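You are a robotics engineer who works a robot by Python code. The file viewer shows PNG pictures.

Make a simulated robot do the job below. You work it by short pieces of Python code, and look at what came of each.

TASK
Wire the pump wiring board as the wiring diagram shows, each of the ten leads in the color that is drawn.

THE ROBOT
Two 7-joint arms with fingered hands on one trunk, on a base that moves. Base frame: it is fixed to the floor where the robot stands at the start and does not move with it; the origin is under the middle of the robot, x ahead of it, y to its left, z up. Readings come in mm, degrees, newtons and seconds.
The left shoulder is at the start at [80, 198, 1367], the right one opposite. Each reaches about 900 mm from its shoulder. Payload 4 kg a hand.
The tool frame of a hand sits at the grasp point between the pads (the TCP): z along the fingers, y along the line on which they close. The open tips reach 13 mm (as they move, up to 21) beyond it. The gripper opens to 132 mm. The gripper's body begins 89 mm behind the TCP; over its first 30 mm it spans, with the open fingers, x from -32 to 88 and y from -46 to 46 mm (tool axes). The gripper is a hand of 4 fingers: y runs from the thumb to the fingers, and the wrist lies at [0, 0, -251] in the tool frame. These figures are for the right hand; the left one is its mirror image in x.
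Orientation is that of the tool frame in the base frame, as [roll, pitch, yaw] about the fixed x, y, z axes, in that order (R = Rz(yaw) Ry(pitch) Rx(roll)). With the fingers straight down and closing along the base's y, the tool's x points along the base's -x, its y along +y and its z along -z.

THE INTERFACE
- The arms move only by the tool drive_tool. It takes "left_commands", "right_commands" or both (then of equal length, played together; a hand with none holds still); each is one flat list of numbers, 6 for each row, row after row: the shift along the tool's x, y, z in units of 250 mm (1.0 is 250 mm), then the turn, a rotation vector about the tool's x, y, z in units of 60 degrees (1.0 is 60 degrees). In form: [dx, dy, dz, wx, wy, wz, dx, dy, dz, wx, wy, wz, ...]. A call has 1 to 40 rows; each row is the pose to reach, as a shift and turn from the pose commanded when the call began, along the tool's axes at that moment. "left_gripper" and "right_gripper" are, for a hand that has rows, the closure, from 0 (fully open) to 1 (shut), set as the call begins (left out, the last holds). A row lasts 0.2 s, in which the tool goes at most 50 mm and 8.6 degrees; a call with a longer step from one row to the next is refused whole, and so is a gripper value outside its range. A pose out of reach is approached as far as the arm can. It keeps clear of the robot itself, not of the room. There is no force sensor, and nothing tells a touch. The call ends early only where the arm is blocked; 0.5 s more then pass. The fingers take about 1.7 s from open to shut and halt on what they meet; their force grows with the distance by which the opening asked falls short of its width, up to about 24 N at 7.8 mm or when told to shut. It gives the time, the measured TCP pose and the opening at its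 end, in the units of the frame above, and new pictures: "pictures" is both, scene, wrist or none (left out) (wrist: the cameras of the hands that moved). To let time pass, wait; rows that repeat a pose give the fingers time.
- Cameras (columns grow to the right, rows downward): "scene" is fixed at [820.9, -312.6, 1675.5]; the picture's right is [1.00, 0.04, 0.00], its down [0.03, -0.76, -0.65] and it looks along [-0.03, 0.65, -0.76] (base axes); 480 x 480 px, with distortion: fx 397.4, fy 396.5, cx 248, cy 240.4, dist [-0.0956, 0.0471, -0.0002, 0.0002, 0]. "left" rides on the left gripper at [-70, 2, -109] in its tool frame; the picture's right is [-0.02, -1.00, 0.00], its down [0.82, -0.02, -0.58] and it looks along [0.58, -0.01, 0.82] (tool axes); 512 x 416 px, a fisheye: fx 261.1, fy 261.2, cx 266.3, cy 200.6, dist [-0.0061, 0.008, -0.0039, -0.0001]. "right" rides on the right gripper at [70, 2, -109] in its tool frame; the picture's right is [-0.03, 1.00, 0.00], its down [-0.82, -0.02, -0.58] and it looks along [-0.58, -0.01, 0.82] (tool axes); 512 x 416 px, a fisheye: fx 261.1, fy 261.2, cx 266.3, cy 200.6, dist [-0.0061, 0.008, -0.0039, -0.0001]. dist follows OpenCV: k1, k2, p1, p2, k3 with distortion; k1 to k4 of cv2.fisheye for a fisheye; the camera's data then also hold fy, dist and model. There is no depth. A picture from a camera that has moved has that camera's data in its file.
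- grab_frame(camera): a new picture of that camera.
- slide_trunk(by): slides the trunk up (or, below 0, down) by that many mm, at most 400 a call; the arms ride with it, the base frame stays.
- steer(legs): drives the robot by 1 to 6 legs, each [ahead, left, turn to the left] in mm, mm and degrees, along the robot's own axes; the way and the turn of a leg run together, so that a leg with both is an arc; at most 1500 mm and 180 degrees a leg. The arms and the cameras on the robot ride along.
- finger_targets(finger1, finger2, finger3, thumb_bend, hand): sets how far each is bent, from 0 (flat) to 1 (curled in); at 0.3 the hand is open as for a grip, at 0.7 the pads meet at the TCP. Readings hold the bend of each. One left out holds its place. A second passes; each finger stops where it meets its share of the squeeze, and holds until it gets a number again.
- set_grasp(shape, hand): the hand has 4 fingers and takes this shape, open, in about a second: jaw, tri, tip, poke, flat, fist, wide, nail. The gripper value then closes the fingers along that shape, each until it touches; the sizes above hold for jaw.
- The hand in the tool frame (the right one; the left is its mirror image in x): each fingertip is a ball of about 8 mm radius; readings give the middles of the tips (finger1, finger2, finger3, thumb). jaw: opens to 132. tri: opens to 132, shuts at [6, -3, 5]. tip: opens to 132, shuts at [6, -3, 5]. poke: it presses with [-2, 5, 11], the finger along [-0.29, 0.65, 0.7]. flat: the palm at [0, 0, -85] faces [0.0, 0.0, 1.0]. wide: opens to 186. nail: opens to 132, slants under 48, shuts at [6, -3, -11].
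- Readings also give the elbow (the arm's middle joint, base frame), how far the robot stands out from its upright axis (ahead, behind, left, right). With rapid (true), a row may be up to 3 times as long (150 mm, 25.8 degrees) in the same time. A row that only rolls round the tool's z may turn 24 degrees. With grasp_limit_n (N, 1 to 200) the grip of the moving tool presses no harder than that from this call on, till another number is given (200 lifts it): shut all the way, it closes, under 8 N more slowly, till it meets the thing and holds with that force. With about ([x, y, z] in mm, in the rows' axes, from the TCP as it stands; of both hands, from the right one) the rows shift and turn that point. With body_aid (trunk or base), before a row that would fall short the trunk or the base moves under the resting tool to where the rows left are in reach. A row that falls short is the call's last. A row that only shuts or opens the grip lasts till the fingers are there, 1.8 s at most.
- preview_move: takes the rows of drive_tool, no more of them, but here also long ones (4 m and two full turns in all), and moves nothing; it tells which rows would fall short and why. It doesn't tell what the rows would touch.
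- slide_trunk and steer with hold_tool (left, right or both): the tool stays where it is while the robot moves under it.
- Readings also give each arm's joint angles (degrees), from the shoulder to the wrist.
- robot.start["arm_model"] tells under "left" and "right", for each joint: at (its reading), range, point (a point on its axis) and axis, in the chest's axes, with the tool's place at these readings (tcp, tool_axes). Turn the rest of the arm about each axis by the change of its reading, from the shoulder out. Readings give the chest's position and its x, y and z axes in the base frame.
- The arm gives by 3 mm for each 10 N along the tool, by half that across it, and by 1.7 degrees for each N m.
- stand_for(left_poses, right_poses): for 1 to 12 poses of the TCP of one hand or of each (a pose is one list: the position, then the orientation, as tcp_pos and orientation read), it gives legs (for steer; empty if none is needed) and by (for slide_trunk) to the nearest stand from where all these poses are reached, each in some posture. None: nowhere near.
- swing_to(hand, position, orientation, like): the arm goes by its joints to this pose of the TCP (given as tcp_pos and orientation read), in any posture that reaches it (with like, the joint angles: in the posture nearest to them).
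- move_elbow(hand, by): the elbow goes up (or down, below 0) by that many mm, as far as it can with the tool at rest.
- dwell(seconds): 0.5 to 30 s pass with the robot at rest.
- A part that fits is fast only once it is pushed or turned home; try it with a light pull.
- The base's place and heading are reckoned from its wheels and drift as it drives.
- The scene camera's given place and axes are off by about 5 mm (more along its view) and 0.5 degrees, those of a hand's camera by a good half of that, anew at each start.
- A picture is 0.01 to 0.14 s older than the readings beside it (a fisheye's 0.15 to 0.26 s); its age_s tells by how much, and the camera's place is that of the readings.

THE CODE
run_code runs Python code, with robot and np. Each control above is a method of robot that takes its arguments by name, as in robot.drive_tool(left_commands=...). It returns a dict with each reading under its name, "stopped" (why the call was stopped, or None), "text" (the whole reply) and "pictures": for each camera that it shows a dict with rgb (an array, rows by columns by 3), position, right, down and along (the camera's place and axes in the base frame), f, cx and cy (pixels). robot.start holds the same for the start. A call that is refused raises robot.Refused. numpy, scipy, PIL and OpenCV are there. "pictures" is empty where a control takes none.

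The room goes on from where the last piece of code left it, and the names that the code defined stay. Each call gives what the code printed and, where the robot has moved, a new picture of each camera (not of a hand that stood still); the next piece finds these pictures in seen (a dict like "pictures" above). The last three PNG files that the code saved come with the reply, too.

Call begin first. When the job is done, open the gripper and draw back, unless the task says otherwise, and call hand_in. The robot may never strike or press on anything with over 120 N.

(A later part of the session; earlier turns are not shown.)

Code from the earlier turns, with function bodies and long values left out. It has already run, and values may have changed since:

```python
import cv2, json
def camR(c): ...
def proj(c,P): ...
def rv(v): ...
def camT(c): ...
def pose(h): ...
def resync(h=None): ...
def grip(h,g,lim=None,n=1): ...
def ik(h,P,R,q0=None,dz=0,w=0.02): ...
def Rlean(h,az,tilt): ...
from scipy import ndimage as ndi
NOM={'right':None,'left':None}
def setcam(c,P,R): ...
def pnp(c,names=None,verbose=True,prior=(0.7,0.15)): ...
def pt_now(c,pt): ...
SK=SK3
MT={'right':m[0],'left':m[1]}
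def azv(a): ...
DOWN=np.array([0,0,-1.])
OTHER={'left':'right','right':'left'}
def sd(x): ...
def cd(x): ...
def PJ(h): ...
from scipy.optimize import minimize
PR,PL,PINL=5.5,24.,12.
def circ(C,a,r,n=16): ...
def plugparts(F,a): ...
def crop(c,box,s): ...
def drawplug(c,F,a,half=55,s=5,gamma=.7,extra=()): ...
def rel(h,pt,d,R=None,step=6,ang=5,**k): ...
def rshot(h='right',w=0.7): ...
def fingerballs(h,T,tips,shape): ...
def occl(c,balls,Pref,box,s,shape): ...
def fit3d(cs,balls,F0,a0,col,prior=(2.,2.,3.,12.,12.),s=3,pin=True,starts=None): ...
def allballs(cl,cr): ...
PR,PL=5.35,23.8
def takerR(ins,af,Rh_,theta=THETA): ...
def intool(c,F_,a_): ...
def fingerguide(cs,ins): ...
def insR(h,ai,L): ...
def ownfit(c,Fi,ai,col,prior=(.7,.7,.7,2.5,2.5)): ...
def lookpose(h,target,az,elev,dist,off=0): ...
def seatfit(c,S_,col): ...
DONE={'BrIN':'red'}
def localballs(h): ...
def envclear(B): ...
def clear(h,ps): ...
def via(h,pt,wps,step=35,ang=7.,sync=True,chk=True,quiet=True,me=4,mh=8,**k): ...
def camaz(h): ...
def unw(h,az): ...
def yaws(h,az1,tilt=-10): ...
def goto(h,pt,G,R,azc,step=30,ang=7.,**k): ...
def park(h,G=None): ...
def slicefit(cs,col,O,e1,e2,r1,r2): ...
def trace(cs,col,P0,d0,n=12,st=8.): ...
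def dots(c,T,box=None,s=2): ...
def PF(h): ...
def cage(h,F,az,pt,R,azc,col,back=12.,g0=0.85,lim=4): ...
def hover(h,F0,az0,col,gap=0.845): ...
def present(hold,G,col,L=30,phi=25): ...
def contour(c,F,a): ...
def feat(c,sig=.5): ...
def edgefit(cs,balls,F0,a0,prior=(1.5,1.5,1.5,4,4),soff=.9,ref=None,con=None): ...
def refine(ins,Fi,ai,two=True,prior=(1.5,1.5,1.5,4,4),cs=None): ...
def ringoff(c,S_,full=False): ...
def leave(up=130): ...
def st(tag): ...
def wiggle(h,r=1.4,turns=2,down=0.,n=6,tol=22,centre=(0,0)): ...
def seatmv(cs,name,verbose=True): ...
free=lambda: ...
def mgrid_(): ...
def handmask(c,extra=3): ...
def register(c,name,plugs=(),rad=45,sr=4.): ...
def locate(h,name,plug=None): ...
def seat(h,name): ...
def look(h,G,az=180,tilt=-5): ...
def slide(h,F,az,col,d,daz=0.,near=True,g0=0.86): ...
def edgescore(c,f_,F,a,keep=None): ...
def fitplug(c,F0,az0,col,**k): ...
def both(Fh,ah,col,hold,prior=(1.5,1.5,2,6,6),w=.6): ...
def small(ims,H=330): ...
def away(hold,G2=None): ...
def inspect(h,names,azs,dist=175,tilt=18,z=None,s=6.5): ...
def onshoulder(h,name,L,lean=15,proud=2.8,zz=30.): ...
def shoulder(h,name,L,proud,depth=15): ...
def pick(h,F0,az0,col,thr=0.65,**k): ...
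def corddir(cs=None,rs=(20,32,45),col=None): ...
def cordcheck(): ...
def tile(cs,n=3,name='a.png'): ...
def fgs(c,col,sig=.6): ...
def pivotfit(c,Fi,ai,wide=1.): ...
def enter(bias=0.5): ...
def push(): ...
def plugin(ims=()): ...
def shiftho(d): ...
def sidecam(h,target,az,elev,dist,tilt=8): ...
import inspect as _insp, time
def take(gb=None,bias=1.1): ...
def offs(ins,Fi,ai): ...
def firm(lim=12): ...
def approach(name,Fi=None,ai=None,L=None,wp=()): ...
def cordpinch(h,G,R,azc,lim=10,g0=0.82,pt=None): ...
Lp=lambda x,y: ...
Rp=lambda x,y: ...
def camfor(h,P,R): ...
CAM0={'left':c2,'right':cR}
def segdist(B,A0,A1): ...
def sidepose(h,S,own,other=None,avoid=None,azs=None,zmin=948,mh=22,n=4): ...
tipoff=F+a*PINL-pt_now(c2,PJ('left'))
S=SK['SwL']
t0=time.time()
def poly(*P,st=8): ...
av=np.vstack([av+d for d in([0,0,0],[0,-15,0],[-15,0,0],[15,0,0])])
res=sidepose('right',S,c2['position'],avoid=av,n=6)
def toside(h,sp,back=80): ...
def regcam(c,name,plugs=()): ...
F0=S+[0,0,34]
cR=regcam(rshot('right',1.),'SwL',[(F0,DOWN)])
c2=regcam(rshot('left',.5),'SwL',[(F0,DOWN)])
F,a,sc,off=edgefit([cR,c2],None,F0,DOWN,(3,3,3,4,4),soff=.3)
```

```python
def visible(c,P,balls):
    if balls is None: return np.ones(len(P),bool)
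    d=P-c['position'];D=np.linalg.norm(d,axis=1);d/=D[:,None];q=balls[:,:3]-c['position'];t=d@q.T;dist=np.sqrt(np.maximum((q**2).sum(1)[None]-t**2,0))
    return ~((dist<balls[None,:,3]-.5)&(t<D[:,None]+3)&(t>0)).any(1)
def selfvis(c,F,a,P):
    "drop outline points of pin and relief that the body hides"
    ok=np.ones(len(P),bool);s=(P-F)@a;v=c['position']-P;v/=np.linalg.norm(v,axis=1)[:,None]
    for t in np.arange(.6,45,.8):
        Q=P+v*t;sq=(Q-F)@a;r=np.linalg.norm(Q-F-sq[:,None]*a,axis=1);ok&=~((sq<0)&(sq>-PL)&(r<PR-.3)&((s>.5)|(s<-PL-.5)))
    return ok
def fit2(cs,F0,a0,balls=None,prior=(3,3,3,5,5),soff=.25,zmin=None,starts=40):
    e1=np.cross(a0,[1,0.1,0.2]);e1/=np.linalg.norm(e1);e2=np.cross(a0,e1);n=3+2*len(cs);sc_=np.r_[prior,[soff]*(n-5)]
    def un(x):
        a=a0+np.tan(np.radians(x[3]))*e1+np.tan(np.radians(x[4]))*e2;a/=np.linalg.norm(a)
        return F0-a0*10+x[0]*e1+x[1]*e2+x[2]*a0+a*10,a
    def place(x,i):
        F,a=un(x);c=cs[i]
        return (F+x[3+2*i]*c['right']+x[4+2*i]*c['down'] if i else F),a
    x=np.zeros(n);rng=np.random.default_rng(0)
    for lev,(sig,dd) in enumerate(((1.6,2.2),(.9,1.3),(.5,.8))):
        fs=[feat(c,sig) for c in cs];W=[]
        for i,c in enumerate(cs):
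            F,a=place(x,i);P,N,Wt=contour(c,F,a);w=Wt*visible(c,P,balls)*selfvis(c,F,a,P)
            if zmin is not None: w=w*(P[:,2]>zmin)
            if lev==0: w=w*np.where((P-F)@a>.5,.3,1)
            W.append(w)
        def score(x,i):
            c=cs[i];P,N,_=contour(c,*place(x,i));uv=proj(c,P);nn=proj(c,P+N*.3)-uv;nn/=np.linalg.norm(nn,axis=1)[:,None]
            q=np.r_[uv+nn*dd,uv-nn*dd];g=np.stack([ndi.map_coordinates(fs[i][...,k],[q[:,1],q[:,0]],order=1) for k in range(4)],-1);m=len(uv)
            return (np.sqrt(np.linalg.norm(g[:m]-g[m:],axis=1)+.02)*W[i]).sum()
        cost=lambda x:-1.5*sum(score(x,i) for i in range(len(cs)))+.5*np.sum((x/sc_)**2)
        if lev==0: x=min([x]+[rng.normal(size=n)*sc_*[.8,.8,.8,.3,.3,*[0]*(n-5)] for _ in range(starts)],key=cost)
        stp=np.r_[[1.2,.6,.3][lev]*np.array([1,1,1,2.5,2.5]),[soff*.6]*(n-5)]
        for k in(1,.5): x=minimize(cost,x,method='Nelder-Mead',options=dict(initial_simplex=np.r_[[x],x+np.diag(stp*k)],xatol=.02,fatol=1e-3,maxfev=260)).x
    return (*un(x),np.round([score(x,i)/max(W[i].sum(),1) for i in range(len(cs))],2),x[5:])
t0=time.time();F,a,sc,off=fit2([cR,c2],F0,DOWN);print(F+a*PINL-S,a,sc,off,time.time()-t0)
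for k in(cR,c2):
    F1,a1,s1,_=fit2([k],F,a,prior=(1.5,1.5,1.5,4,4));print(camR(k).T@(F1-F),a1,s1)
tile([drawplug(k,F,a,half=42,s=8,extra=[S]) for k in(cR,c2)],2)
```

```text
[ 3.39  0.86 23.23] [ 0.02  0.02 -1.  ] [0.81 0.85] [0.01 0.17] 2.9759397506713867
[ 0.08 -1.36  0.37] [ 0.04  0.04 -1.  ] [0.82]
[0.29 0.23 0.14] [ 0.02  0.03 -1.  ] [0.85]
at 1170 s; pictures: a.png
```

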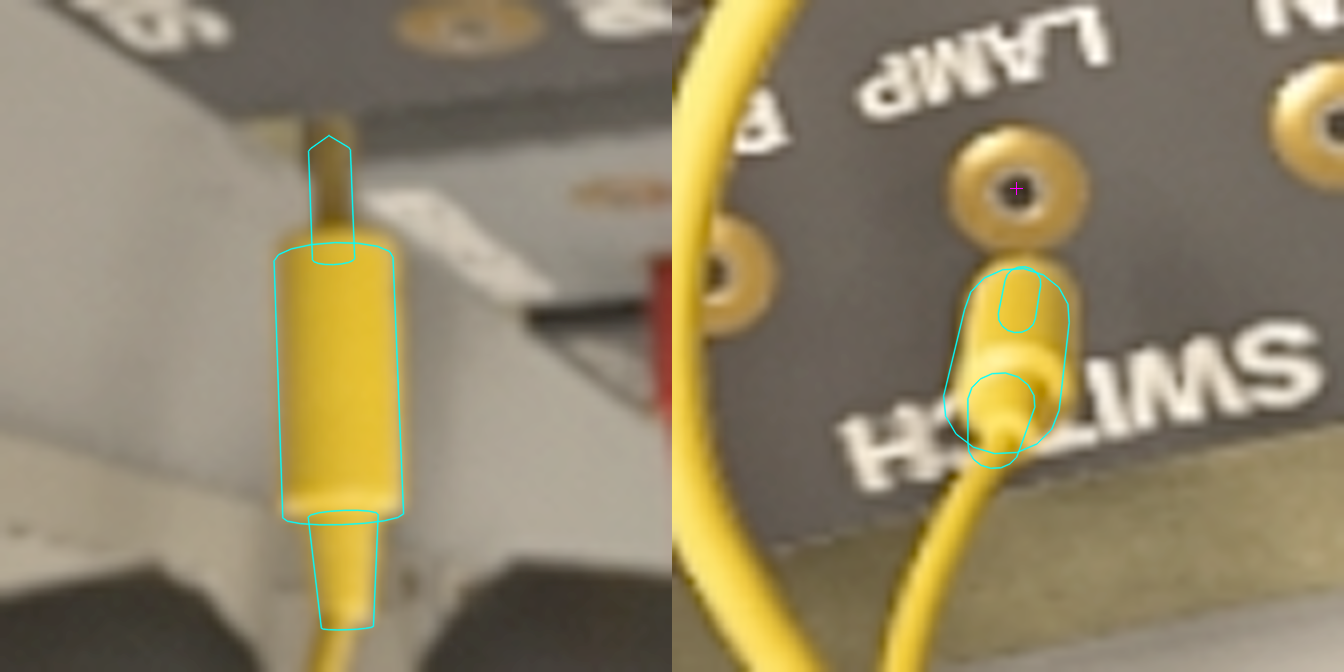

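```python
def colmap(c,col,sig):
    f=ndi.gaussian_filter(c['rgb'].astype(float),(sig,sig,0));R,G,B=f[...,0],f[...,1],f[...,2];m=f.mean(-1)
    if col=='yellow': return ((R+G)/2-B)/(m*.5+60)*.9
    if col=='red': return (R-(G+B)/2-.5*np.abs(G-B))/(m*.5+45)*.9
    if col=='green': return (G-R)/(m*.5+40)*1.2
    if col=='blue': return (B-(R+G)/2)/(m*.5+45)*1.1
    if col=='black': return -np.log(m+15)*.9
    if col=='white': return np.log(B+25)*1.1
def fit2(cs,F0,a0,col,balls=None,prior=(3,3,3,5,5),soff=.25,zmin=None,starts=40,levels=(0,1,2)):
    e1=np.cross(a0,[1,0.1,0.2]);e1/=np.linalg.norm(e1);e2=np.cross(a0,e1);n=3+2*len(cs);sc_=np.r_[prior,[soff]*(n-5)]
    def un(x):
        a=a0+np.tan(np.radians(x[3]))*e1+np.tan(np.radians(x[4]))*e2;a/=np.linalg.norm(a)
        return F0-a0*10+x[0]*e1+x[1]*e2+x[2]*a0+a*10,a
    def place(x,i):
        F,a=un(x);c=cs[i]
        return (F+x[3+2*i]*c['right']+x[4+2*i]*c['down'] if i else F),a
    x=np.zeros(n);rng=np.random.default_rng(0)
    for lev in levels:
        sig,dd=((1.5,2.2),(.9,1.4),(.55,1.))[lev]
        fs=[np.concatenate([feat(c,sig),colmap(c,col,sig)[...,None]],-1) for c in cs];W=[];PIN=[]
        for i,c in enumerate(cs):
            F,a=place(x,i);P,N,Wt=contour(c,F,a);w=Wt*visible(c,P,balls)*selfvis(c,F,a,P);pin=(P-F)@a>.5
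            if zmin is not None: w=w*(P[:,2]>zmin)
            W.append(w*np.where(pin,(.2,.6,1.)[lev],1));PIN.append(pin)
        def score(x,i):
            c=cs[i];P,N,_=contour(c,*place(x,i));m=len(P);U=proj(c,np.r_[P,P+N*.3]);uv=U[:m];nn=U[m:]-uv;nn/=np.linalg.norm(nn,axis=1)[:,None]
            q=np.r_[uv+nn*dd,uv-nn*dd].astype(np.float32);i0=np.clip(np.floor(q).astype(int),0,[510,414]);fr=(q-i0)[:,:,None];I=fs[i];u_,v_=i0.T
            g=(I[v_,u_]*(1-fr[:,0])+I[v_,u_+1]*fr[:,0])*(1-fr[:,1])+(I[v_+1,u_]*(1-fr[:,0])+I[v_+1,u_+1]*fr[:,0])*fr[:,1];d=g[m:]-g[:m]
            un_=np.sqrt(np.linalg.norm(d[:,:4],axis=1)+.02);sg=np.sqrt(np.clip(d[:,4],0,None)+.05)
            return (np.where(PIN[i],un_,1.3*sg+(.25 if col in('black','white') else .1)*un_)*W[i]).sum()
        cost=lambda x:-1.5*sum(score(x,i) for i in range(len(cs)))+.5*np.sum((x/sc_)**2)
        if lev==levels[0]: x=min([x]+[rng.normal(size=n)*sc_*[.8,.8,.8,.3,.3,*[0]*(n-5)] for _ in range(starts)],key=cost)
        stp=np.r_[[1.2,.6,.3][lev]*np.array([1,1,1,2.5,2.5]),[soff*.6]*(n-5)]
        for k in(1,.5): x=minimize(cost,x,method='Nelder-Mead',options=dict(initial_simplex=np.r_[[x],x+np.diag(stp*k)],xatol=.02,fatol=1e-3,maxfev=260)).x
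    return (*un(x),np.round([score(x,i)/max(W[i].sum(),1) for i in range(len(cs))],2),x[5:])
t0=time.time();F,a,sc,off=fit2([cR,c2],F0,DOWN,'yellow');print(F+a*PINL-S,a,sc,off,time.time()-t0)
for k in(cR,c2):
    F1,a1,s1,_=fit2([k],F,a,'yellow',prior=(1.5,1.5,1.5,4,4));print(camR(k).T@(F1-F),a1,s1)
tile([drawplug(k,F,a,half=42,s=8,extra=[S]) for k in(cR,c2)],2)
```

```text
[ 3.59  0.91 22.5 ] [ 0.03  0.01 -1.  ] [0.9  0.91] [0.01 0.12] 2.42265248298645
[ 0.14 -0.23  0.09] [ 0.03  0.03 -1.  ] [0.91]
[ 0.04  0.35 -0.09] [ 0.02  0.01 -1.  ] [0.91]
at 1170 s; pictures: a.png
```

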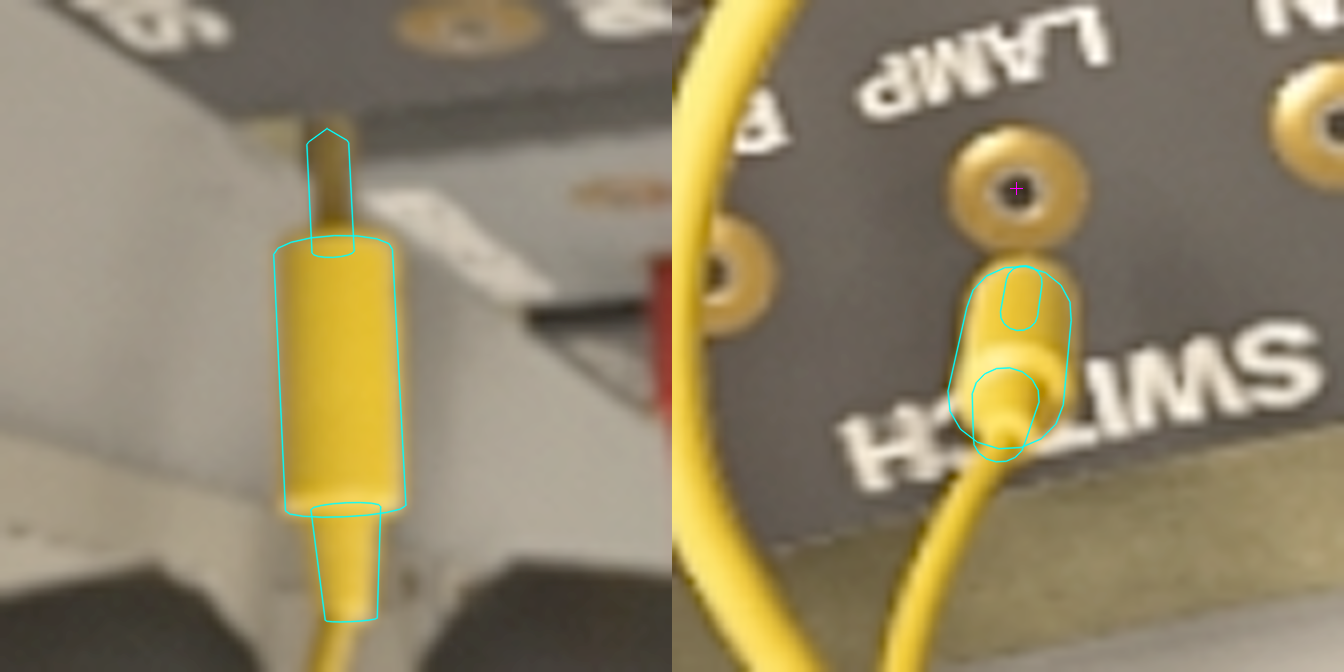

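```python
def two(name,F,a,col,h,side,w=1.,prior=(1.5,1.5,1.5,3,3),inhole=False):
    cS=regcam(rshot(side,w),name,[(F,a)]);cO=regcam(rshot(h,.5),name,[(F,a)]);B=allballs(*((cO,cS) if h=='left' else (cS,cO)))
    F,a,sc,off=fit2([cS,cO],F,a,col,B,prior,zmin=SK[name][2]+.5);d=F+a*PINL-SK[name]
    print('tip',d,'tilt',np.degrees(a[:2]).round(1),sc,off,'reg',cS['reg'][0][:2],round(cS['reg'][1],2),cO['reg'][0][:2],round(cO['reg'][1],2));return F,a,d,[cS,cO]
def pair(cs,F,a,name,half=36,s=6): return [drawplug(k,F,a,half=half,s=s,extra=[SK[name]]) for k in cs]
resync('left');d=F+a*PINL-S
for tz in(8,3,2.5):
    e=np.array([0,0,tz])-d;rel('left',PJ('left'),e,step=3);F,a,d,cs=two('SwL',F+e,a,'yellow','left','right',1.5)
tile(pair(cs,F,a,'SwL',36,9),2)
```

```text
tip [-0.41  2.21  7.71] tilt [1.1 0.4] [0.89 0.9 ] [0.06 0.16] reg [-0.21  1.88] 0.91 [-0.38 -0.01] 0.94
tip [0.29 0.07 3.15] tilt [0.8 0.8] [0.91 0.86] [0.01 0.11] reg [ 0.01 -0.25] 0.91 [-0.28 -0.06] 0.88
tip [ 0.28 -0.09  2.28] tilt [0.5 0.3] [0.89 0.86] [0.01 0.15] reg [-0.   -0.25] 0.91 [-0.32  0.08] 0.84
at 1180 s; pictures: scene, left, a.png
```

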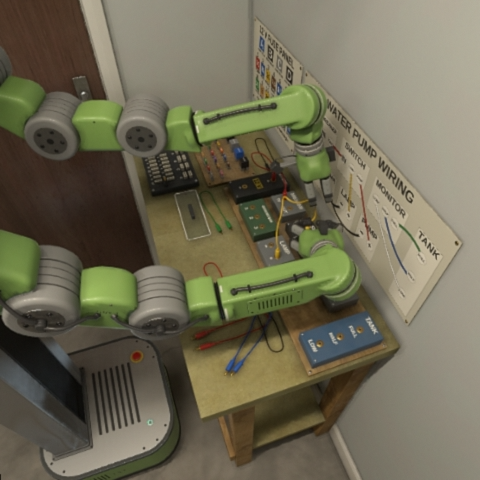

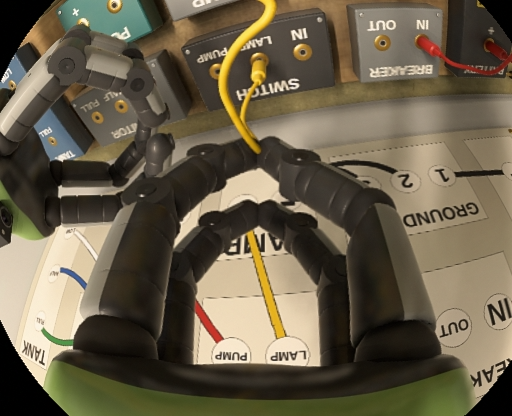

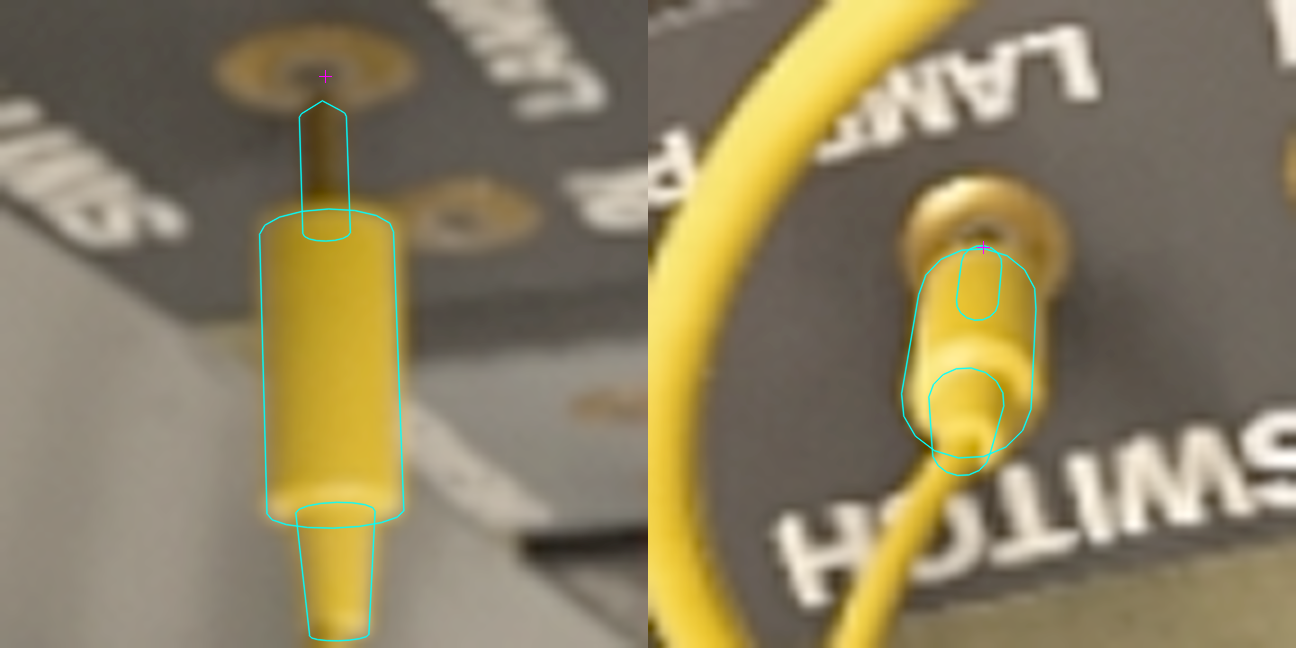

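```python
ims=[]
for dz in(6,5,4):
    e=np.array([0,0,-dz])-(np.r_[d[:2]*.6,0] if dz==6 else 0);rel('left',PJ('left'),e,step=1.5);F,a,d,cs=two('SwL',F+e*.8,a,'yellow','left','right',1.,prior=(1.5,1.5,3,5,5));ims+=pair(cs,F,a,'SwL',36,6)[:1]
    if np.linalg.norm(d[:2])>2 or a[2]>-cd(7): break
tile(ims,3)
```

```text
tip [-7.55  4.2  -0.65] tilt [-1.8 -5.2] [0.92 0.83] [0.11 0.04] reg [ 0.01 -0.21] 0.91 [-0.32 -0.05] 0.71
at 1182 s; pictures: scene, left, a.png
```

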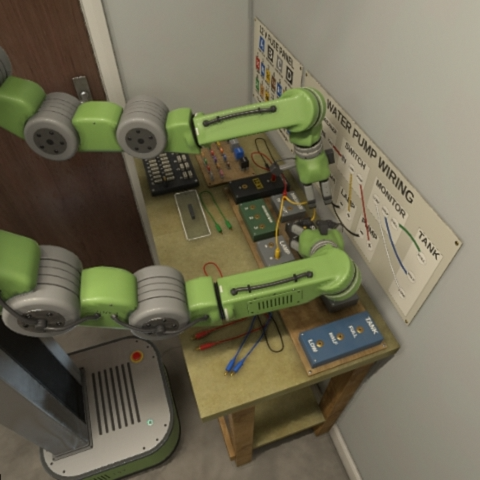

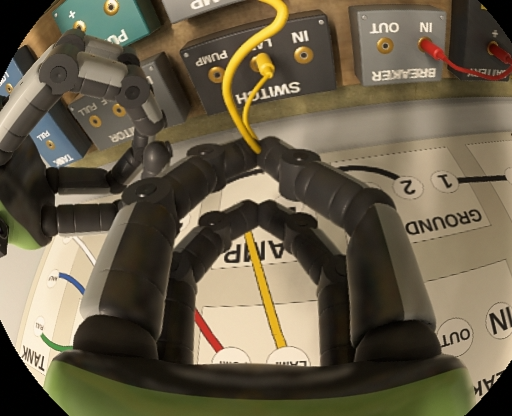

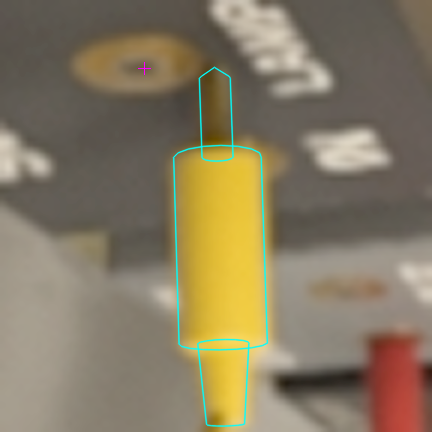

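```python
def ringfit(c,name,plugs=(),balls=None,r=None,z=0.):
    S=SK[name]+[0,0,z];f=ndi.gaussian_filter(c['rgb'].astype(float),(.6,.6,0));I=(f[...,0]*.75+f[...,1]*.25-f[...,2]*.8)
    M=np.zeros(I.shape,np.uint8)
    for F_,a_ in list(plugs)+[(SK[k],DOWN) for k in DONE if k!=name]:
        if (F_-c['position'])@c['along']>30:
            for q in plugparts(F_,a_): cv2.fillConvexPoly(M,cv2.convexHull(proj(c,q).round().astype(np.int32)),1)
    M=cv2.dilate(M,np.ones((5,5),np.uint8));th=np.arange(0,360,6);U=np.c_[np.cos(np.radians(th)),np.sin(np.radians(th)),0*th]
    uv=proj(c,S+U*7.9);ok=(ndi.map_coordinates(M,[uv[:,1],uv[:,0]],order=0)==0)&visible(c,S+U*7.9,balls)
    def sc(x):
        P=S+x[0]*c['right']+x[1]*c['down']+U*(r or x[2]);uv=proj(c,P);n=proj(c,P+U*.3)-uv;t=proj(c,P+np.cross([0,0,1.],U)*.3)-uv
        t/=np.linalg.norm(t,axis=1)[:,None];n=n-t*(n*t).sum(1)[:,None];n/=np.linalg.norm(n,axis=1)[:,None];g=lambda q:ndi.map_coordinates(I,[q[:,1],q[:,0]],order=1)
        return -np.mean(np.sqrt(np.clip(g(uv-n*.9)-g(uv+n*.9),0,80)+4)[ok])
    x=min([np.array([i,j,7.9]) for i in np.arange(-2.4,2.5,.8) for j in np.arange(-2.4,2.5,.8)],key=sc)
    res=minimize(sc,x,method='Nelder-Mead',options=dict(initial_simplex=np.r_[[x],x+np.eye(3)*.3],xatol=.01,fatol=1e-4));return res.x,-res.fun,ok.mean()
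resync('left');rel('left',PJ('left'),[0,0,22],step=3)
F,a,d,cs=two('SwL',S+[0,0,30],DOWN,'yellow','left','right',2.,prior=(3,3,3,4,4))
for k in cs:
    for nm in('SwL','SwP','SwIN'): print(k['hand'],nm,ringfit(k,nm,[(F,a)]))
def ringim(c,name,half=16,s=20):
    uv=proj(c,SK[name]);box=np.r_[uv-half,uv+half].round().astype(int);box[2:]=box[:2]+2*half;im=(255*(crop(c,box,s)/255.)**.7).astype(np.uint8)
    for r_ in(2,7.9):
        for q in proj(c,circ(SK[name],DOWN,r_)): cv2.circle(im,tuple(((q-box[:2]+.5)*s).round().astype(int).tolist()),2,(255,0,255),-1)
    return im
tile([ringim(k,'SwL') for k in cs],2)
```

```text
tip [-1.36 -1.15 18.52] tilt [-0.8 -1.3] [0.91 0.88] [-0.03 -0.06] reg [-0.18  1.93] 0.91 [-0.36 -0.07] 0.91
right SwL (array([-0.89, -0.53,  7.94]), np.float64(5.416443715336533), np.float64(1.0))
right SwP (array([-1.03, -0.85,  8.02]), np.float64(5.7524511327527295), np.float64(1.0))
right SwIN (array([-0.71, -0.41,  8.1 ]), np.float64(4.934890974197945), np.float64(1.0))
left SwL (array([0.13, 0.3 , 7.73]), np.float64(7.3379542795672705), np.float64(0.6833333333333333))
left SwP (array([-0.68,  0.4 ,  8.41]), np.float64(6.063287923151804), np.float64(1.0))
left SwIN (array([0.17, 0.47, 7.75]), np.float64(7.201218538382965), np.float64(1.0))
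at 1187 s; pictures: scene, left, a.png
```

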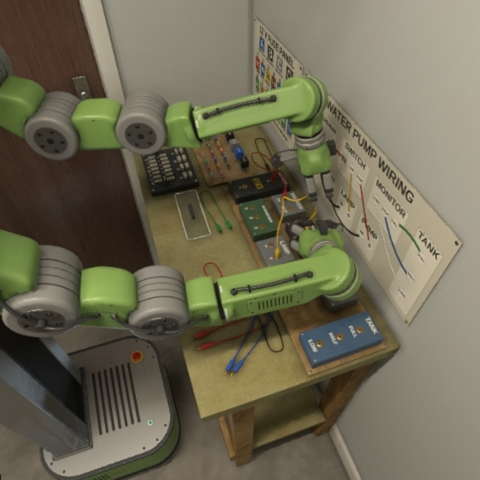

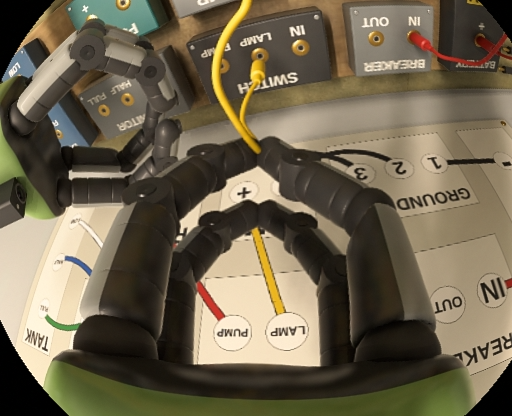

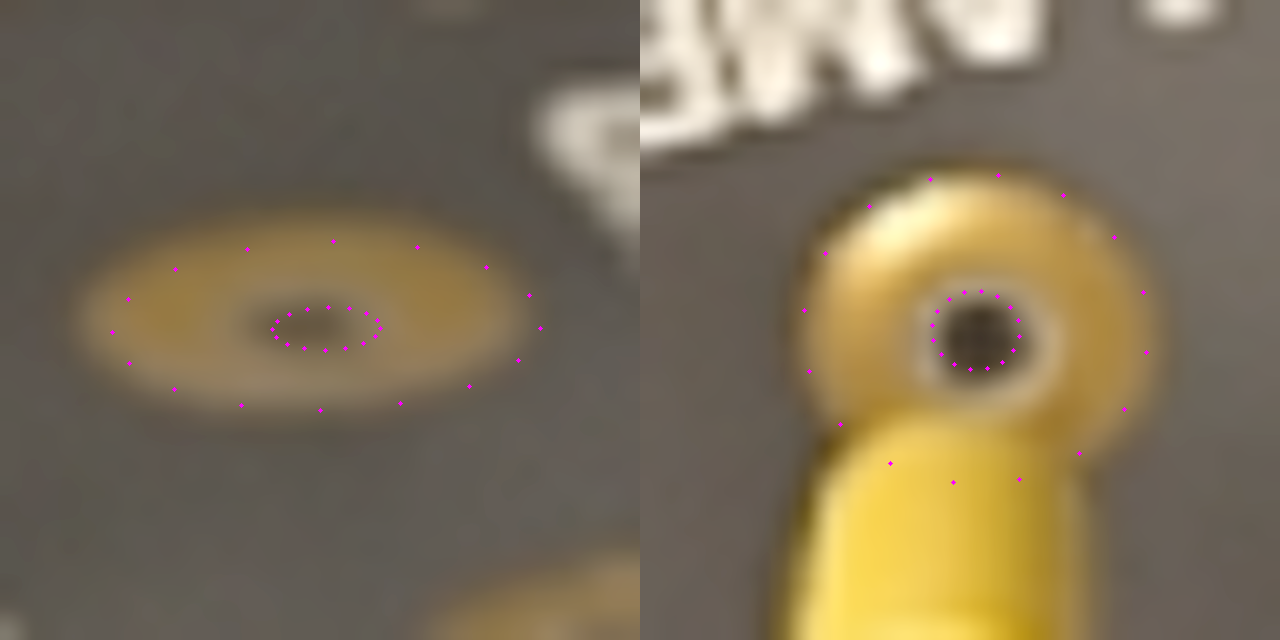

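```python
def ringcam(c,name,plugs=(),balls=None):
    "shift the camera so that the rings around the socket fall on their known places"
    c=pnp(c,free(),verbose=False);xs=[];ws=[];S=SK[name]
    for k in SK:
        D=np.linalg.norm(SK[k]-S)
        if D>60 or k in DONE and k!=name: continue
        uv=proj(c,SK[k])
        if not(14<uv[0]<498 and 10<uv[1]<325): continue
        try: x,q,fr=ringfit(c,k,plugs,balls,r=7.9)
        except Exception: continue
        if fr>.4 and q>3.6: xs.append(x[:2]);ws.append(fr**2*(3 if k==name else 1))
    if not xs: print('no rings',c['hand']);c['reg']=(np.zeros(3),0);return c
    xs=np.array(xs);ws=np.array(ws);m=xs[np.argmax(ws)];ws=ws*(np.linalg.norm(xs-m,axis=1)<.7);x=ws@xs/ws.sum();d=x[0]*c['right']+x[1]*c['down']
    c=setcam(c,c['position']-d,camR(c));c['T']=(c['T'][0]-d,c['T'][1]);c['reg']=(np.r_[x,0],ws.sum());return c
def two(name,F,a,col,h,side,w=1.,prior=(1.5,1.5,1.5,3,3),levels=(0,1,2)):
    cS=rshot(side,w);cO=rshot(h,.5);B=allballs(*((cO,cS) if h=='left' else (cS,cO)));cS,cO=[ringcam(k,name,[(F,a)],B) for k in(cS,cO)]
    F,a,sc,off=fit2([cS,cO],F,a,col,B,prior,zmin=SK[name][2]+.5,levels=levels);d=F+a*PINL-SK[name]
    print('tip',d,'tilt',np.degrees(a[:2]).round(1),sc,off,'reg',cS['reg'][0][:2],round(cS['reg'][1],1),cO['reg'][0][:2],round(cO['reg'][1],1));return F,a,d,[cS,cO]
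F,a,d,cs=two('SwL',F,a,'yellow','left','right',.5)
for tz in(7,3,2):
    e=np.array([0,0,tz])-d;rel('left',PJ('left'),e,step=2);F,a,d,cs=two('SwL',F+e,a,'yellow','left','right',1.5)
tile(pair(cs,F,a,'SwL',36,9),2)
```

```text
tip [-2.18 -1.08 18.94] tilt [-0.9 -1.2] [0.9  0.91] [-0.01  0.01] reg [-0.03  0.25] 5.0 [0.   0.07] 2.4
tip [-0.02  1.12  7.51] tilt [-0.   0.8] [0.9 0.9] [0.01 0.06] reg [-0.02  0.26] 5.0 [-0.02  0.02] 3.1
tip [0.51 0.04 3.99] tilt [-0.2  0.1] [0.91 0.88] [0.   0.11] reg [-0.86 -0.75] 3.5 [0.09 0.09] 2.1
tip [ 0.57 -0.6   1.28] tilt [0.6 1. ] [0.9  0.86] [-0.02  0.08] reg [-0.88 -0.8 ] 3.6 [ 0.04 -0.04] 2.1
at 1197 s; pictures: scene, left, a.png
```

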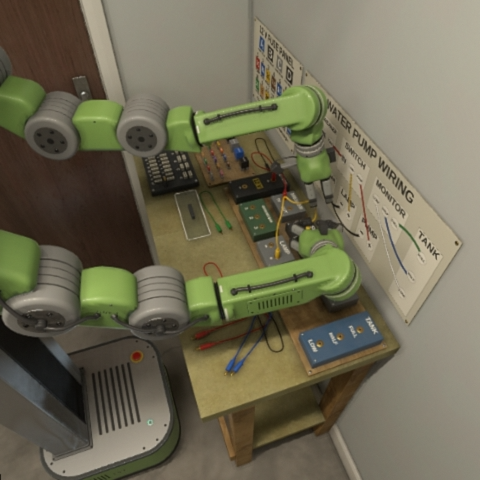

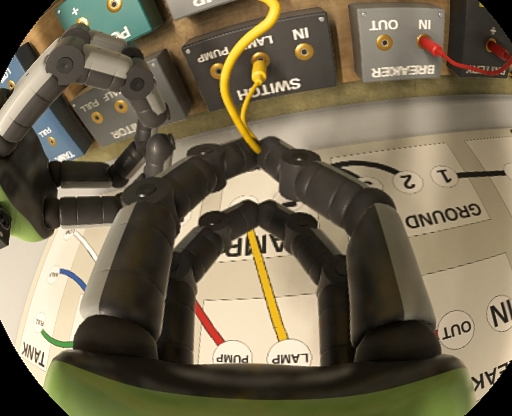

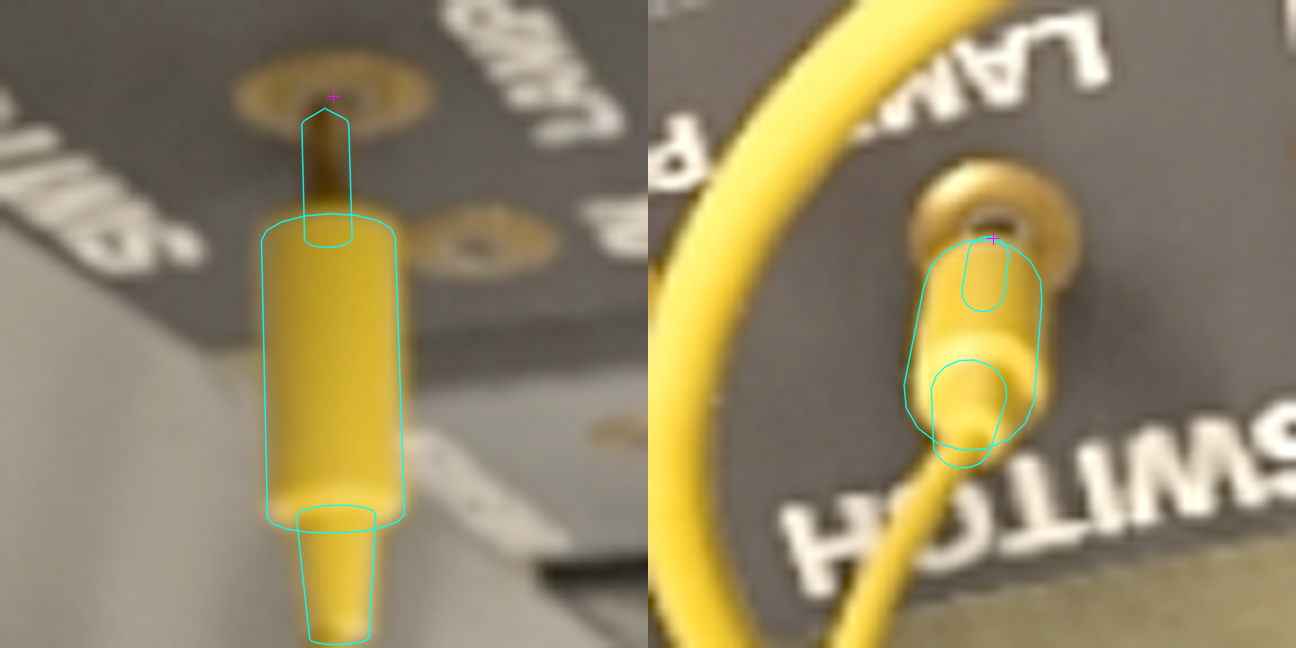

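```python
k=cs[1];uv=proj(k,F-a*8);half=20;box=np.r_[uv-half,uv+half].round().astype(int);box[2:]=box[:2]+2*half;s=14
def ov(img):
    im=cv2.resize(img[box[1]:box[3],box[0]:box[2]],None,fx=s,fy=s,interpolation=cv2.INTER_NEAREST).copy()
    P,N,Wt=contour(k,F,a)
    for q in proj(k,P): cv2.circle(im,tuple(((q-box[:2]+.5)*s).round().astype(int).tolist()),2,(0,255,255),-1)
    return im
m_=colmap(k,'yellow',.55);g_=np.repeat((np.clip(m_,0,1.3)/1.3*255).astype(np.uint8)[...,None],3,2)
tile([ov(k['rgb']),ov(g_)],2)
```

```text
at 1197 s; pictures: a.png
```

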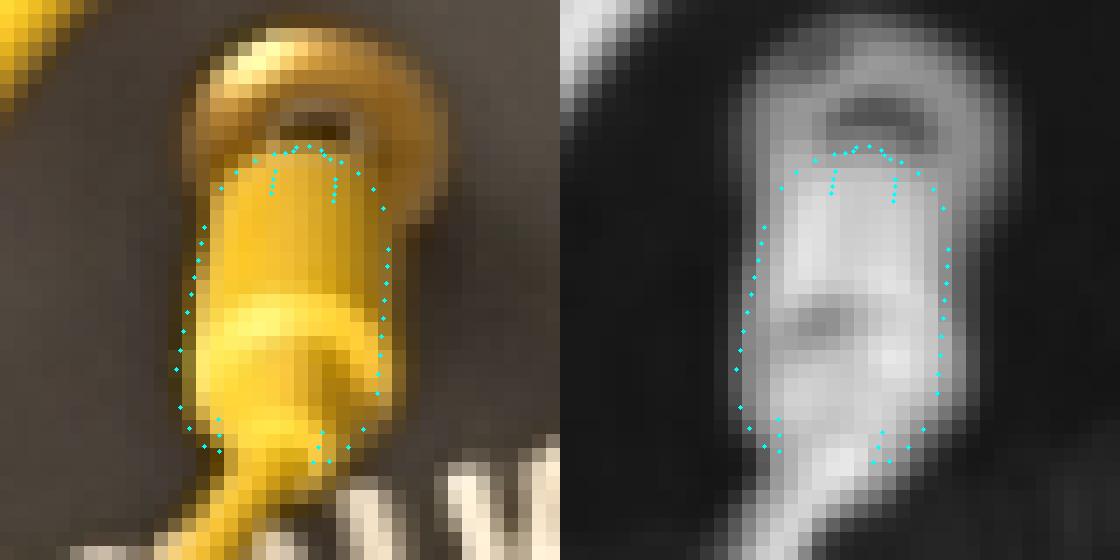

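```python
def colmap(c,col,sig):
    f=ndi.gaussian_filter(c['rgb'].astype(float),(sig,sig,0));R,G,B=f[...,0],f[...,1],f[...,2];m=f.mean(-1)
    if col=='yellow': return ((R+G)/2-B)/120
    if col=='red': return (R-G)/110
    if col=='green': return (G-R)/70
    if col=='blue': return (B-(R+G)/2)/80
    if col=='black': return -np.sqrt(m+5)/5
    if col=='white': return B/110
_feat0=feat
def featl(c,sig):
    f=ndi.gaussian_filter(c['rgb'].astype(float),(sig,sig,0));m=f@[.3,.59,.11];return np.concatenate([(f-m[...,None])/110,m[...,None]/70],-1)
src=_insp.getsource(fit2).replace('feat(c,sig)','featl(c,sig)').replace("1.3*sg+(.25 if col in('black','white') else .1)*un_","1.1*sg+.35*un_")
exec(src);FIT2SRC=src
F,a,sc,off=fit2(cs,F,a,'yellow',None,(1.5,1.5,1.5,3,3),zmin=892);d=F+a*PINL-S;print(d,np.degrees(a[:2]),sc,off)
tile([ov(k['rgb'])]+pair(cs,F,a,'SwL',30,9),3)
```

```text
[ 0.45 -0.98  0.77] [ 0.24 -0.32] [0.92 1.19] [0.02 0.1 ]
at 1197 s; pictures: a.png
```

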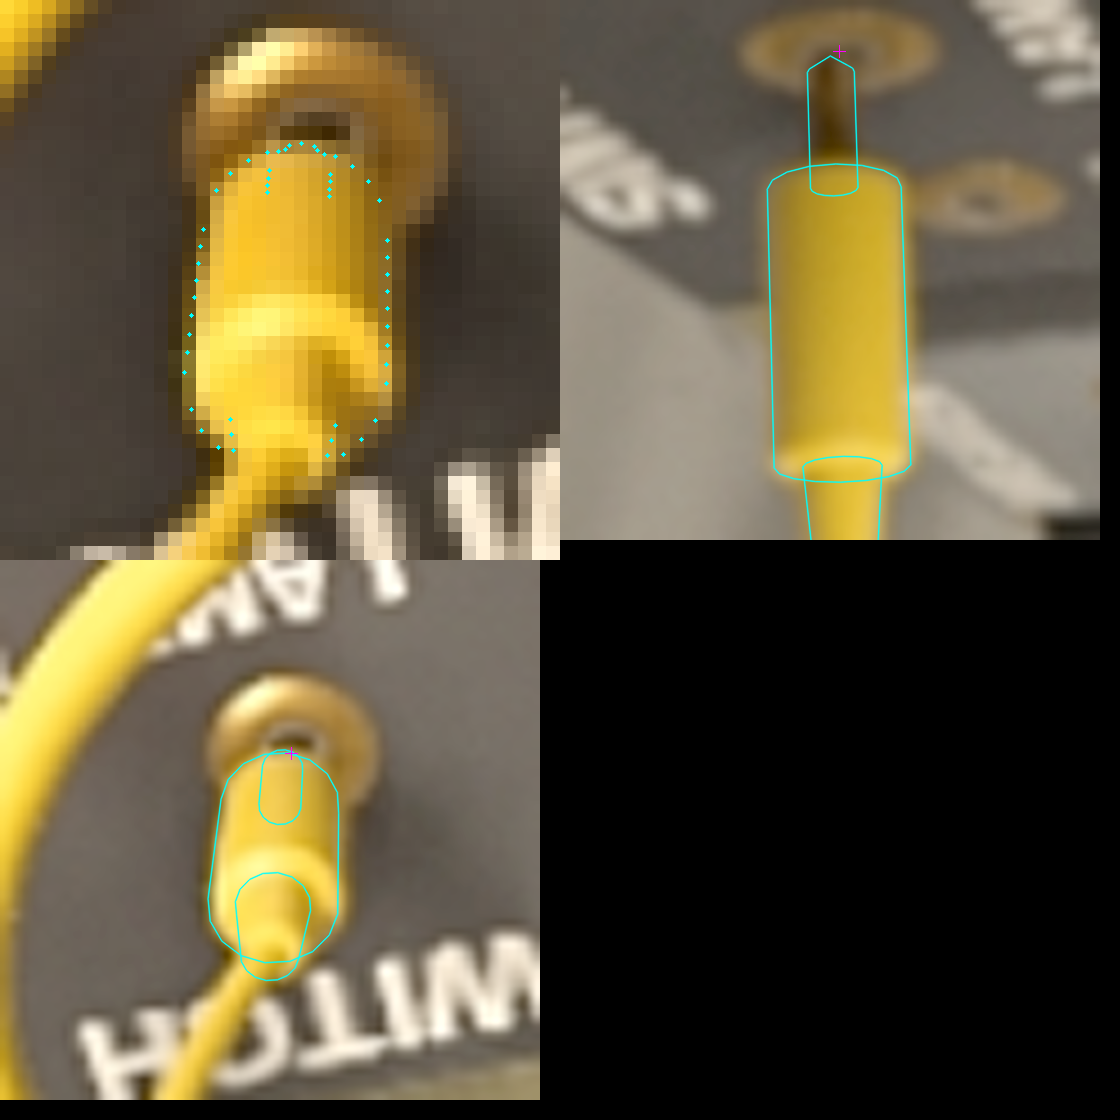

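```python
ims=[]
for it in range(3):
    if np.linalg.norm(d[:2])<.45: break
    e=np.r_[-d[:2]*.75,1.0-d[2]];rel('left',PJ('left'),e,step=2);F,a,d,cs=two('SwL',F+e,a,'yellow','left','right',1.5,levels=(1,2))
for it in range(6):
    e=np.array([0,0,-1.5]);rel('left',PJ('left'),e,step=.5);F,a,d,cs=two('SwL',F+e*.7,a,'yellow','left','right',1.,prior=(2,2,2,4,4));ims+=pair(cs,F,a,'SwL',33,6)[:1]
    if np.linalg.norm(d[:2])>2 or a[2]>-cd(7): break
tile(ims,3)
```

```text
tip [0.05 0.9  1.35] tilt [-0.  -0.5] [0.93 1.18] [0.05 0.15] reg [-0.82 -0.77] 3.6 [-0.09  0.08] 1.9
tip [ 0.59 -0.59  0.28] tilt [ 0.2 -0.6] [0.92 1.17] [0.02 0.1 ] reg [-0.86 -0.78] 3.5 [0.11 0.12] 2.0
tip [-0.04  0.4   0.27] tilt [ 0.  -0.6] [0.95 1.18] [0.03 0.13] reg [-0.82 -0.78] 3.6 [-0.19  0.1 ] 3.0
tip [-2.88 -8.25  0.41] tilt [ -1.7 -10.3] [0.92 1.18] [-0.07  0.08] reg [-0.84 -0.72] 3.5 [-0.16 -0.01] 3.0
at 1208 s; pictures: scene, a.png
```

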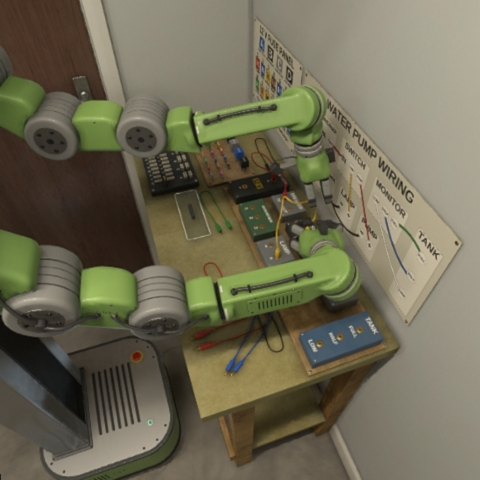

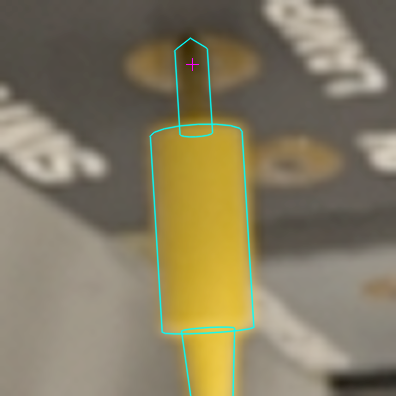

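```python
resync('left');rel('left',PJ('left'),[0,0,5],step=1.)
def lateral(c,F,a,col='yellow'):
    m_=colmap(c,col,.5);e=np.cross(a,F-c['position']);e/=np.linalg.norm(e);ts=np.arange(-11,11.01,.25);out=[]
    for s_ in(3,6):
        uv=proj(c,F-a*s_+ts[:,None]*e);v=ndi.map_coordinates(m_,[uv[:,1],uv[:,0]],order=1);w=np.clip(v-v.max()*.55,0,None);out.append((ts*w).sum()/w.sum())
    return np.mean(out)
F0=S+[0,0,16];T_=[]
for i in range(14):
    r=robot.grab_frame(camera='right');c_=camT(r['pictures']['right']);k=dict(cs[0]);k['rgb']=c_['rgb'];r2=robot.grab_frame(camera='left');k2=dict(cs[1]);k2['rgb']=r2['pictures']['left']['rgb']
    T_.append((r.get('time'),round(lateral(k,F0,DOWN),2),round(lateral(k2,F0+[0,0,6],DOWN),2)))
    if i>6: robot.dwell(seconds=1.1)
print(T_)
```

```text
[(None, np.float64(-1.37), np.float64(0.08)), (None, np.float64(-1.21), np.float64(-0.17)), (None, np.float64(-1.2), np.float64(-0.17)), (None, np.float64(-1.19), np.float64(-0.21)), (None, np.float64(-1.2), np.float64(-0.05)), (None, np.float64(-1.23), np.float64(-0.2)), (None, np.float64(-1.22), np.float64(-0.13)), (None, np.float64(-1.19), np.float64(-0.06)), (None, np.float64(-1.31), np.float64(-1.03)), (None, np.float64(-1.31), np.float64(-0.95)), (None, np.float64(-1.33), np.float64(-0.93)), (None, np.float64(-1.33), np.float64(-1.09)), (None, np.float64(-1.33), np.float64(-0.88)), (None, np.float64(-1.34), np.float64(-0.93))]
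at 1217 s; pictures: scene, left
```

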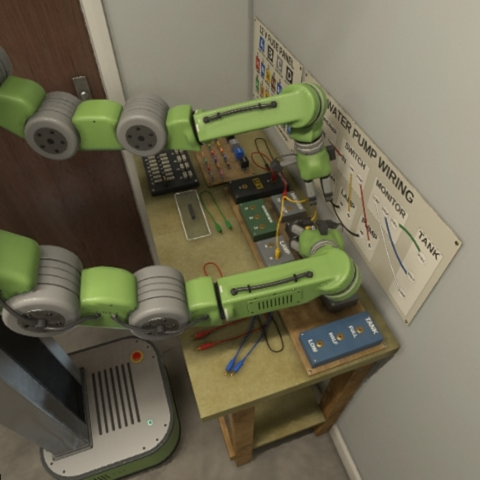

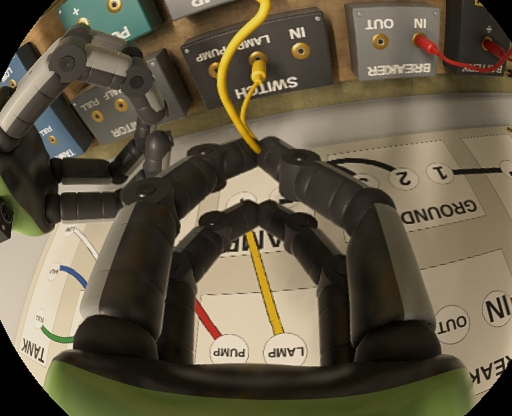

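```python
import io,contextlib
def quiet(f,*a,**k):
    with contextlib.redirect_stdout(io.StringIO()): return f(*a,**k)
F,a,d,cs=two('SwL',S+[0,0,16],DOWN,'yellow','left','right',1.,prior=(2,2,2,3,3));IN=False;t0=time.time()
for trial in range(4):
    for it in range(4):
        if np.linalg.norm(d[:2])<.4 and d[2]<2.2 and it: break
        e=np.r_[-d[:2]*.6,(1.5-d[2])*.8];rel('left',PJ('left'),e,step=1);F,a,d,cs=quiet(two,'SwL',F+e,a,'yellow','left','right',1.5,levels=(1,2))
    log=[d.round(1)];dz=0
    for it in range(6):
        e=np.array([0,0,-.7]);dz+=.7;rel('left',PJ('left'),e,step=.7);F,a,d,cs=quiet(two,'SwL',F+e*.7,a,'yellow','left','right',1.,prior=(2,2,1.5,4,4));log.append(d.round(1))
        if np.linalg.norm(d[:2])>2: break
        if d[2]<-1.5: IN=True;break
    print(trial,log,round(time.time()-t0))
    if IN: break
    rel('left',PJ('left'),[0,0,dz+1],step=1);F,a,d,cs=quiet(two,'SwL',S+[0,0,14.5],DOWN,'yellow','left','right',1.5,prior=(2,2,2,3,3))
tile(pair(cs,F,a,'SwL',33,7),2)
```

```text
tip [0.1  0.83 4.89] tilt [-0.2 -1. ] [0.93 1.16] [0.03 0.08] reg [-0.83 -0.81] 3.8 [0.03 0.11] 3.1
0 [array([-0.1, -0.1,  2.1]), array([-0.1, -0.2,  2.1]), array([-0.3, -0.7,  0.5]), array([ 0.2, -5.2,  0.4])] 36
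1 [array([ 0. , -0.4,  1.2]), array([-0. , -0.6,  1.2]), array([-0.1, -0.9,  0.4]), array([-0.1, -0.8,  0.3]), array([ 6.6, -7.7,  0.3])] 80
2 [array([1. , 0. , 1.5]), array([ 0.8, -0.8,  0.4]), array([ 0.8, -0.8,  0.3]), array([-6.5,  1. ,  0.9])] 140
3 [array([ 0.1, -0.4,  1.1]), array([ 0.1, -0.4,  1.1]), array([0.3, 0.4, 0.2]), array([-0.4,  1.3,  0.2]), array([ 2.1, -7.1,  0.4])] 210
at 1289 s; pictures: scene, a.png
```

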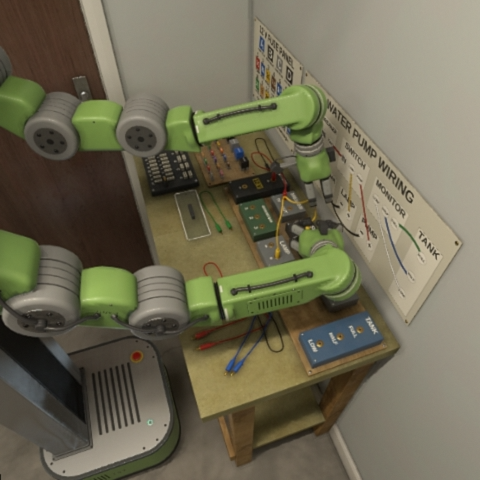

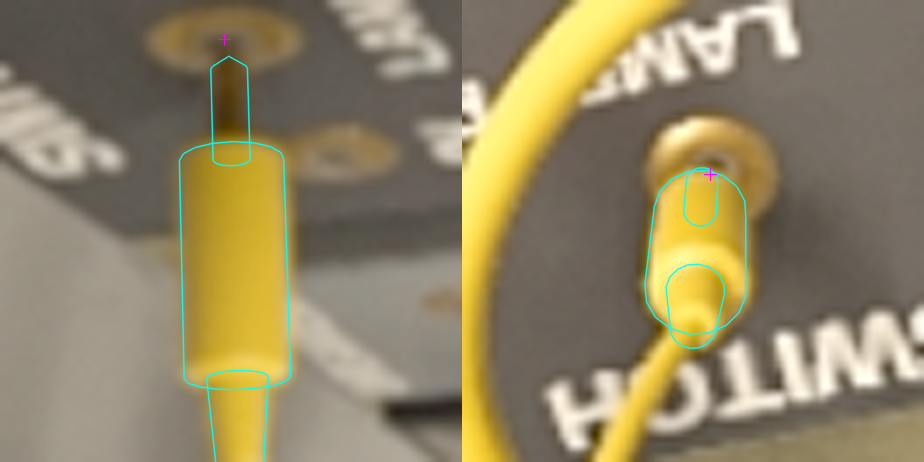

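```python
resync();grip('right',0.82,lim=200)
for az in(50,70,90):
    for tilt in(40,48,55,62):
        R=Rlean('right',az,tilt);ps=[(S+[0,0,z]-R@PJ('right'),R) for z in(38,16)];print(az,tilt,clear('right',ps[:1]),clear('right',ps[1:]),ik('right',*ps[0])[1].round(1))
```

```text
50 40 ((np.float64(36.23920297628456), 'wall'), np.float64(-20.630773930503835)) ((np.float64(19.007678105261334), 'box2'), np.float64(-18.21415499842256)) 0.0
50 48 ((np.float64(39.553970553859585), 'box2'), np.float64(-12.958320579196961)) ((np.float64(17.553970553859585), 'box2'), np.float64(-1.1966392332057794)) 0.0
50 55 ((np.float64(38.12065800374228), 'box2'), np.float64(2.316788786622709)) ((np.float64(16.120658003742278), 'box2'), np.float64(14.253332561238715)) 0.0
50 62 ((np.float64(25.877374388358703), 'box2'), np.float64(18.06796898003286)) ((np.float64(3.877374388358703), 'box2'), np.float64(30.04481373392496)) 0.0
70 40 ((np.float64(23.57019165475043), 'wall'), np.float64(-16.311209647356456)) ((np.float64(19.007678105261334), 'box2'), np.float64(-16.80311674146236)) 0.0
70 48 ((np.float64(26.599809220029783), 'wall'), np.float64(-9.361039465720918)) ((np.float64(17.553970553859585), 'box2'), np.float64(-0.4290102117264958)) 0.0
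70 55 ((np.float64(29.167127446338952), 'wall'), np.float64(5.137746559851255)) ((np.float64(16.120658003742278), 'box2'), np.float64(15.23427784874034)) 0.0
70 62 ((np.float64(25.877374388358817), 'box2'), np.float64(20.39234145341539)) ((np.float64(3.8773743883588168), 'box2'), np.float64(30.93845782676678)) 0.0
90 40 ((np.float64(17.552109424251455), 'wall'), np.float64(-8.79027568705505)) ((np.float64(17.552109424251455), 'wall'), np.float64(-9.988320914168353)) 5.5
90 48 ((np.float64(17.552109424251455), 'wall'), np.float64(-3.843072733540545)) ((np.float64(17.552109424251455), 'wall'), np.float64(4.962578134935452)) 9.3
90 55 ((np.float64(17.552109424251455), 'wall'), np.float64(8.95319403697534)) ((np.float64(16.120658003742278), 'box2'), np.float64(19.80494927960717)) 14.2
90 62 ((np.float64(17.552109424251455), 'wall'), np.float64(23.6429929016559)) ((np.float64(3.877374388358703), 'box2'), np.float64(34.9838026009576)) 20.2
at 1290 s; pictures: scene, right
```

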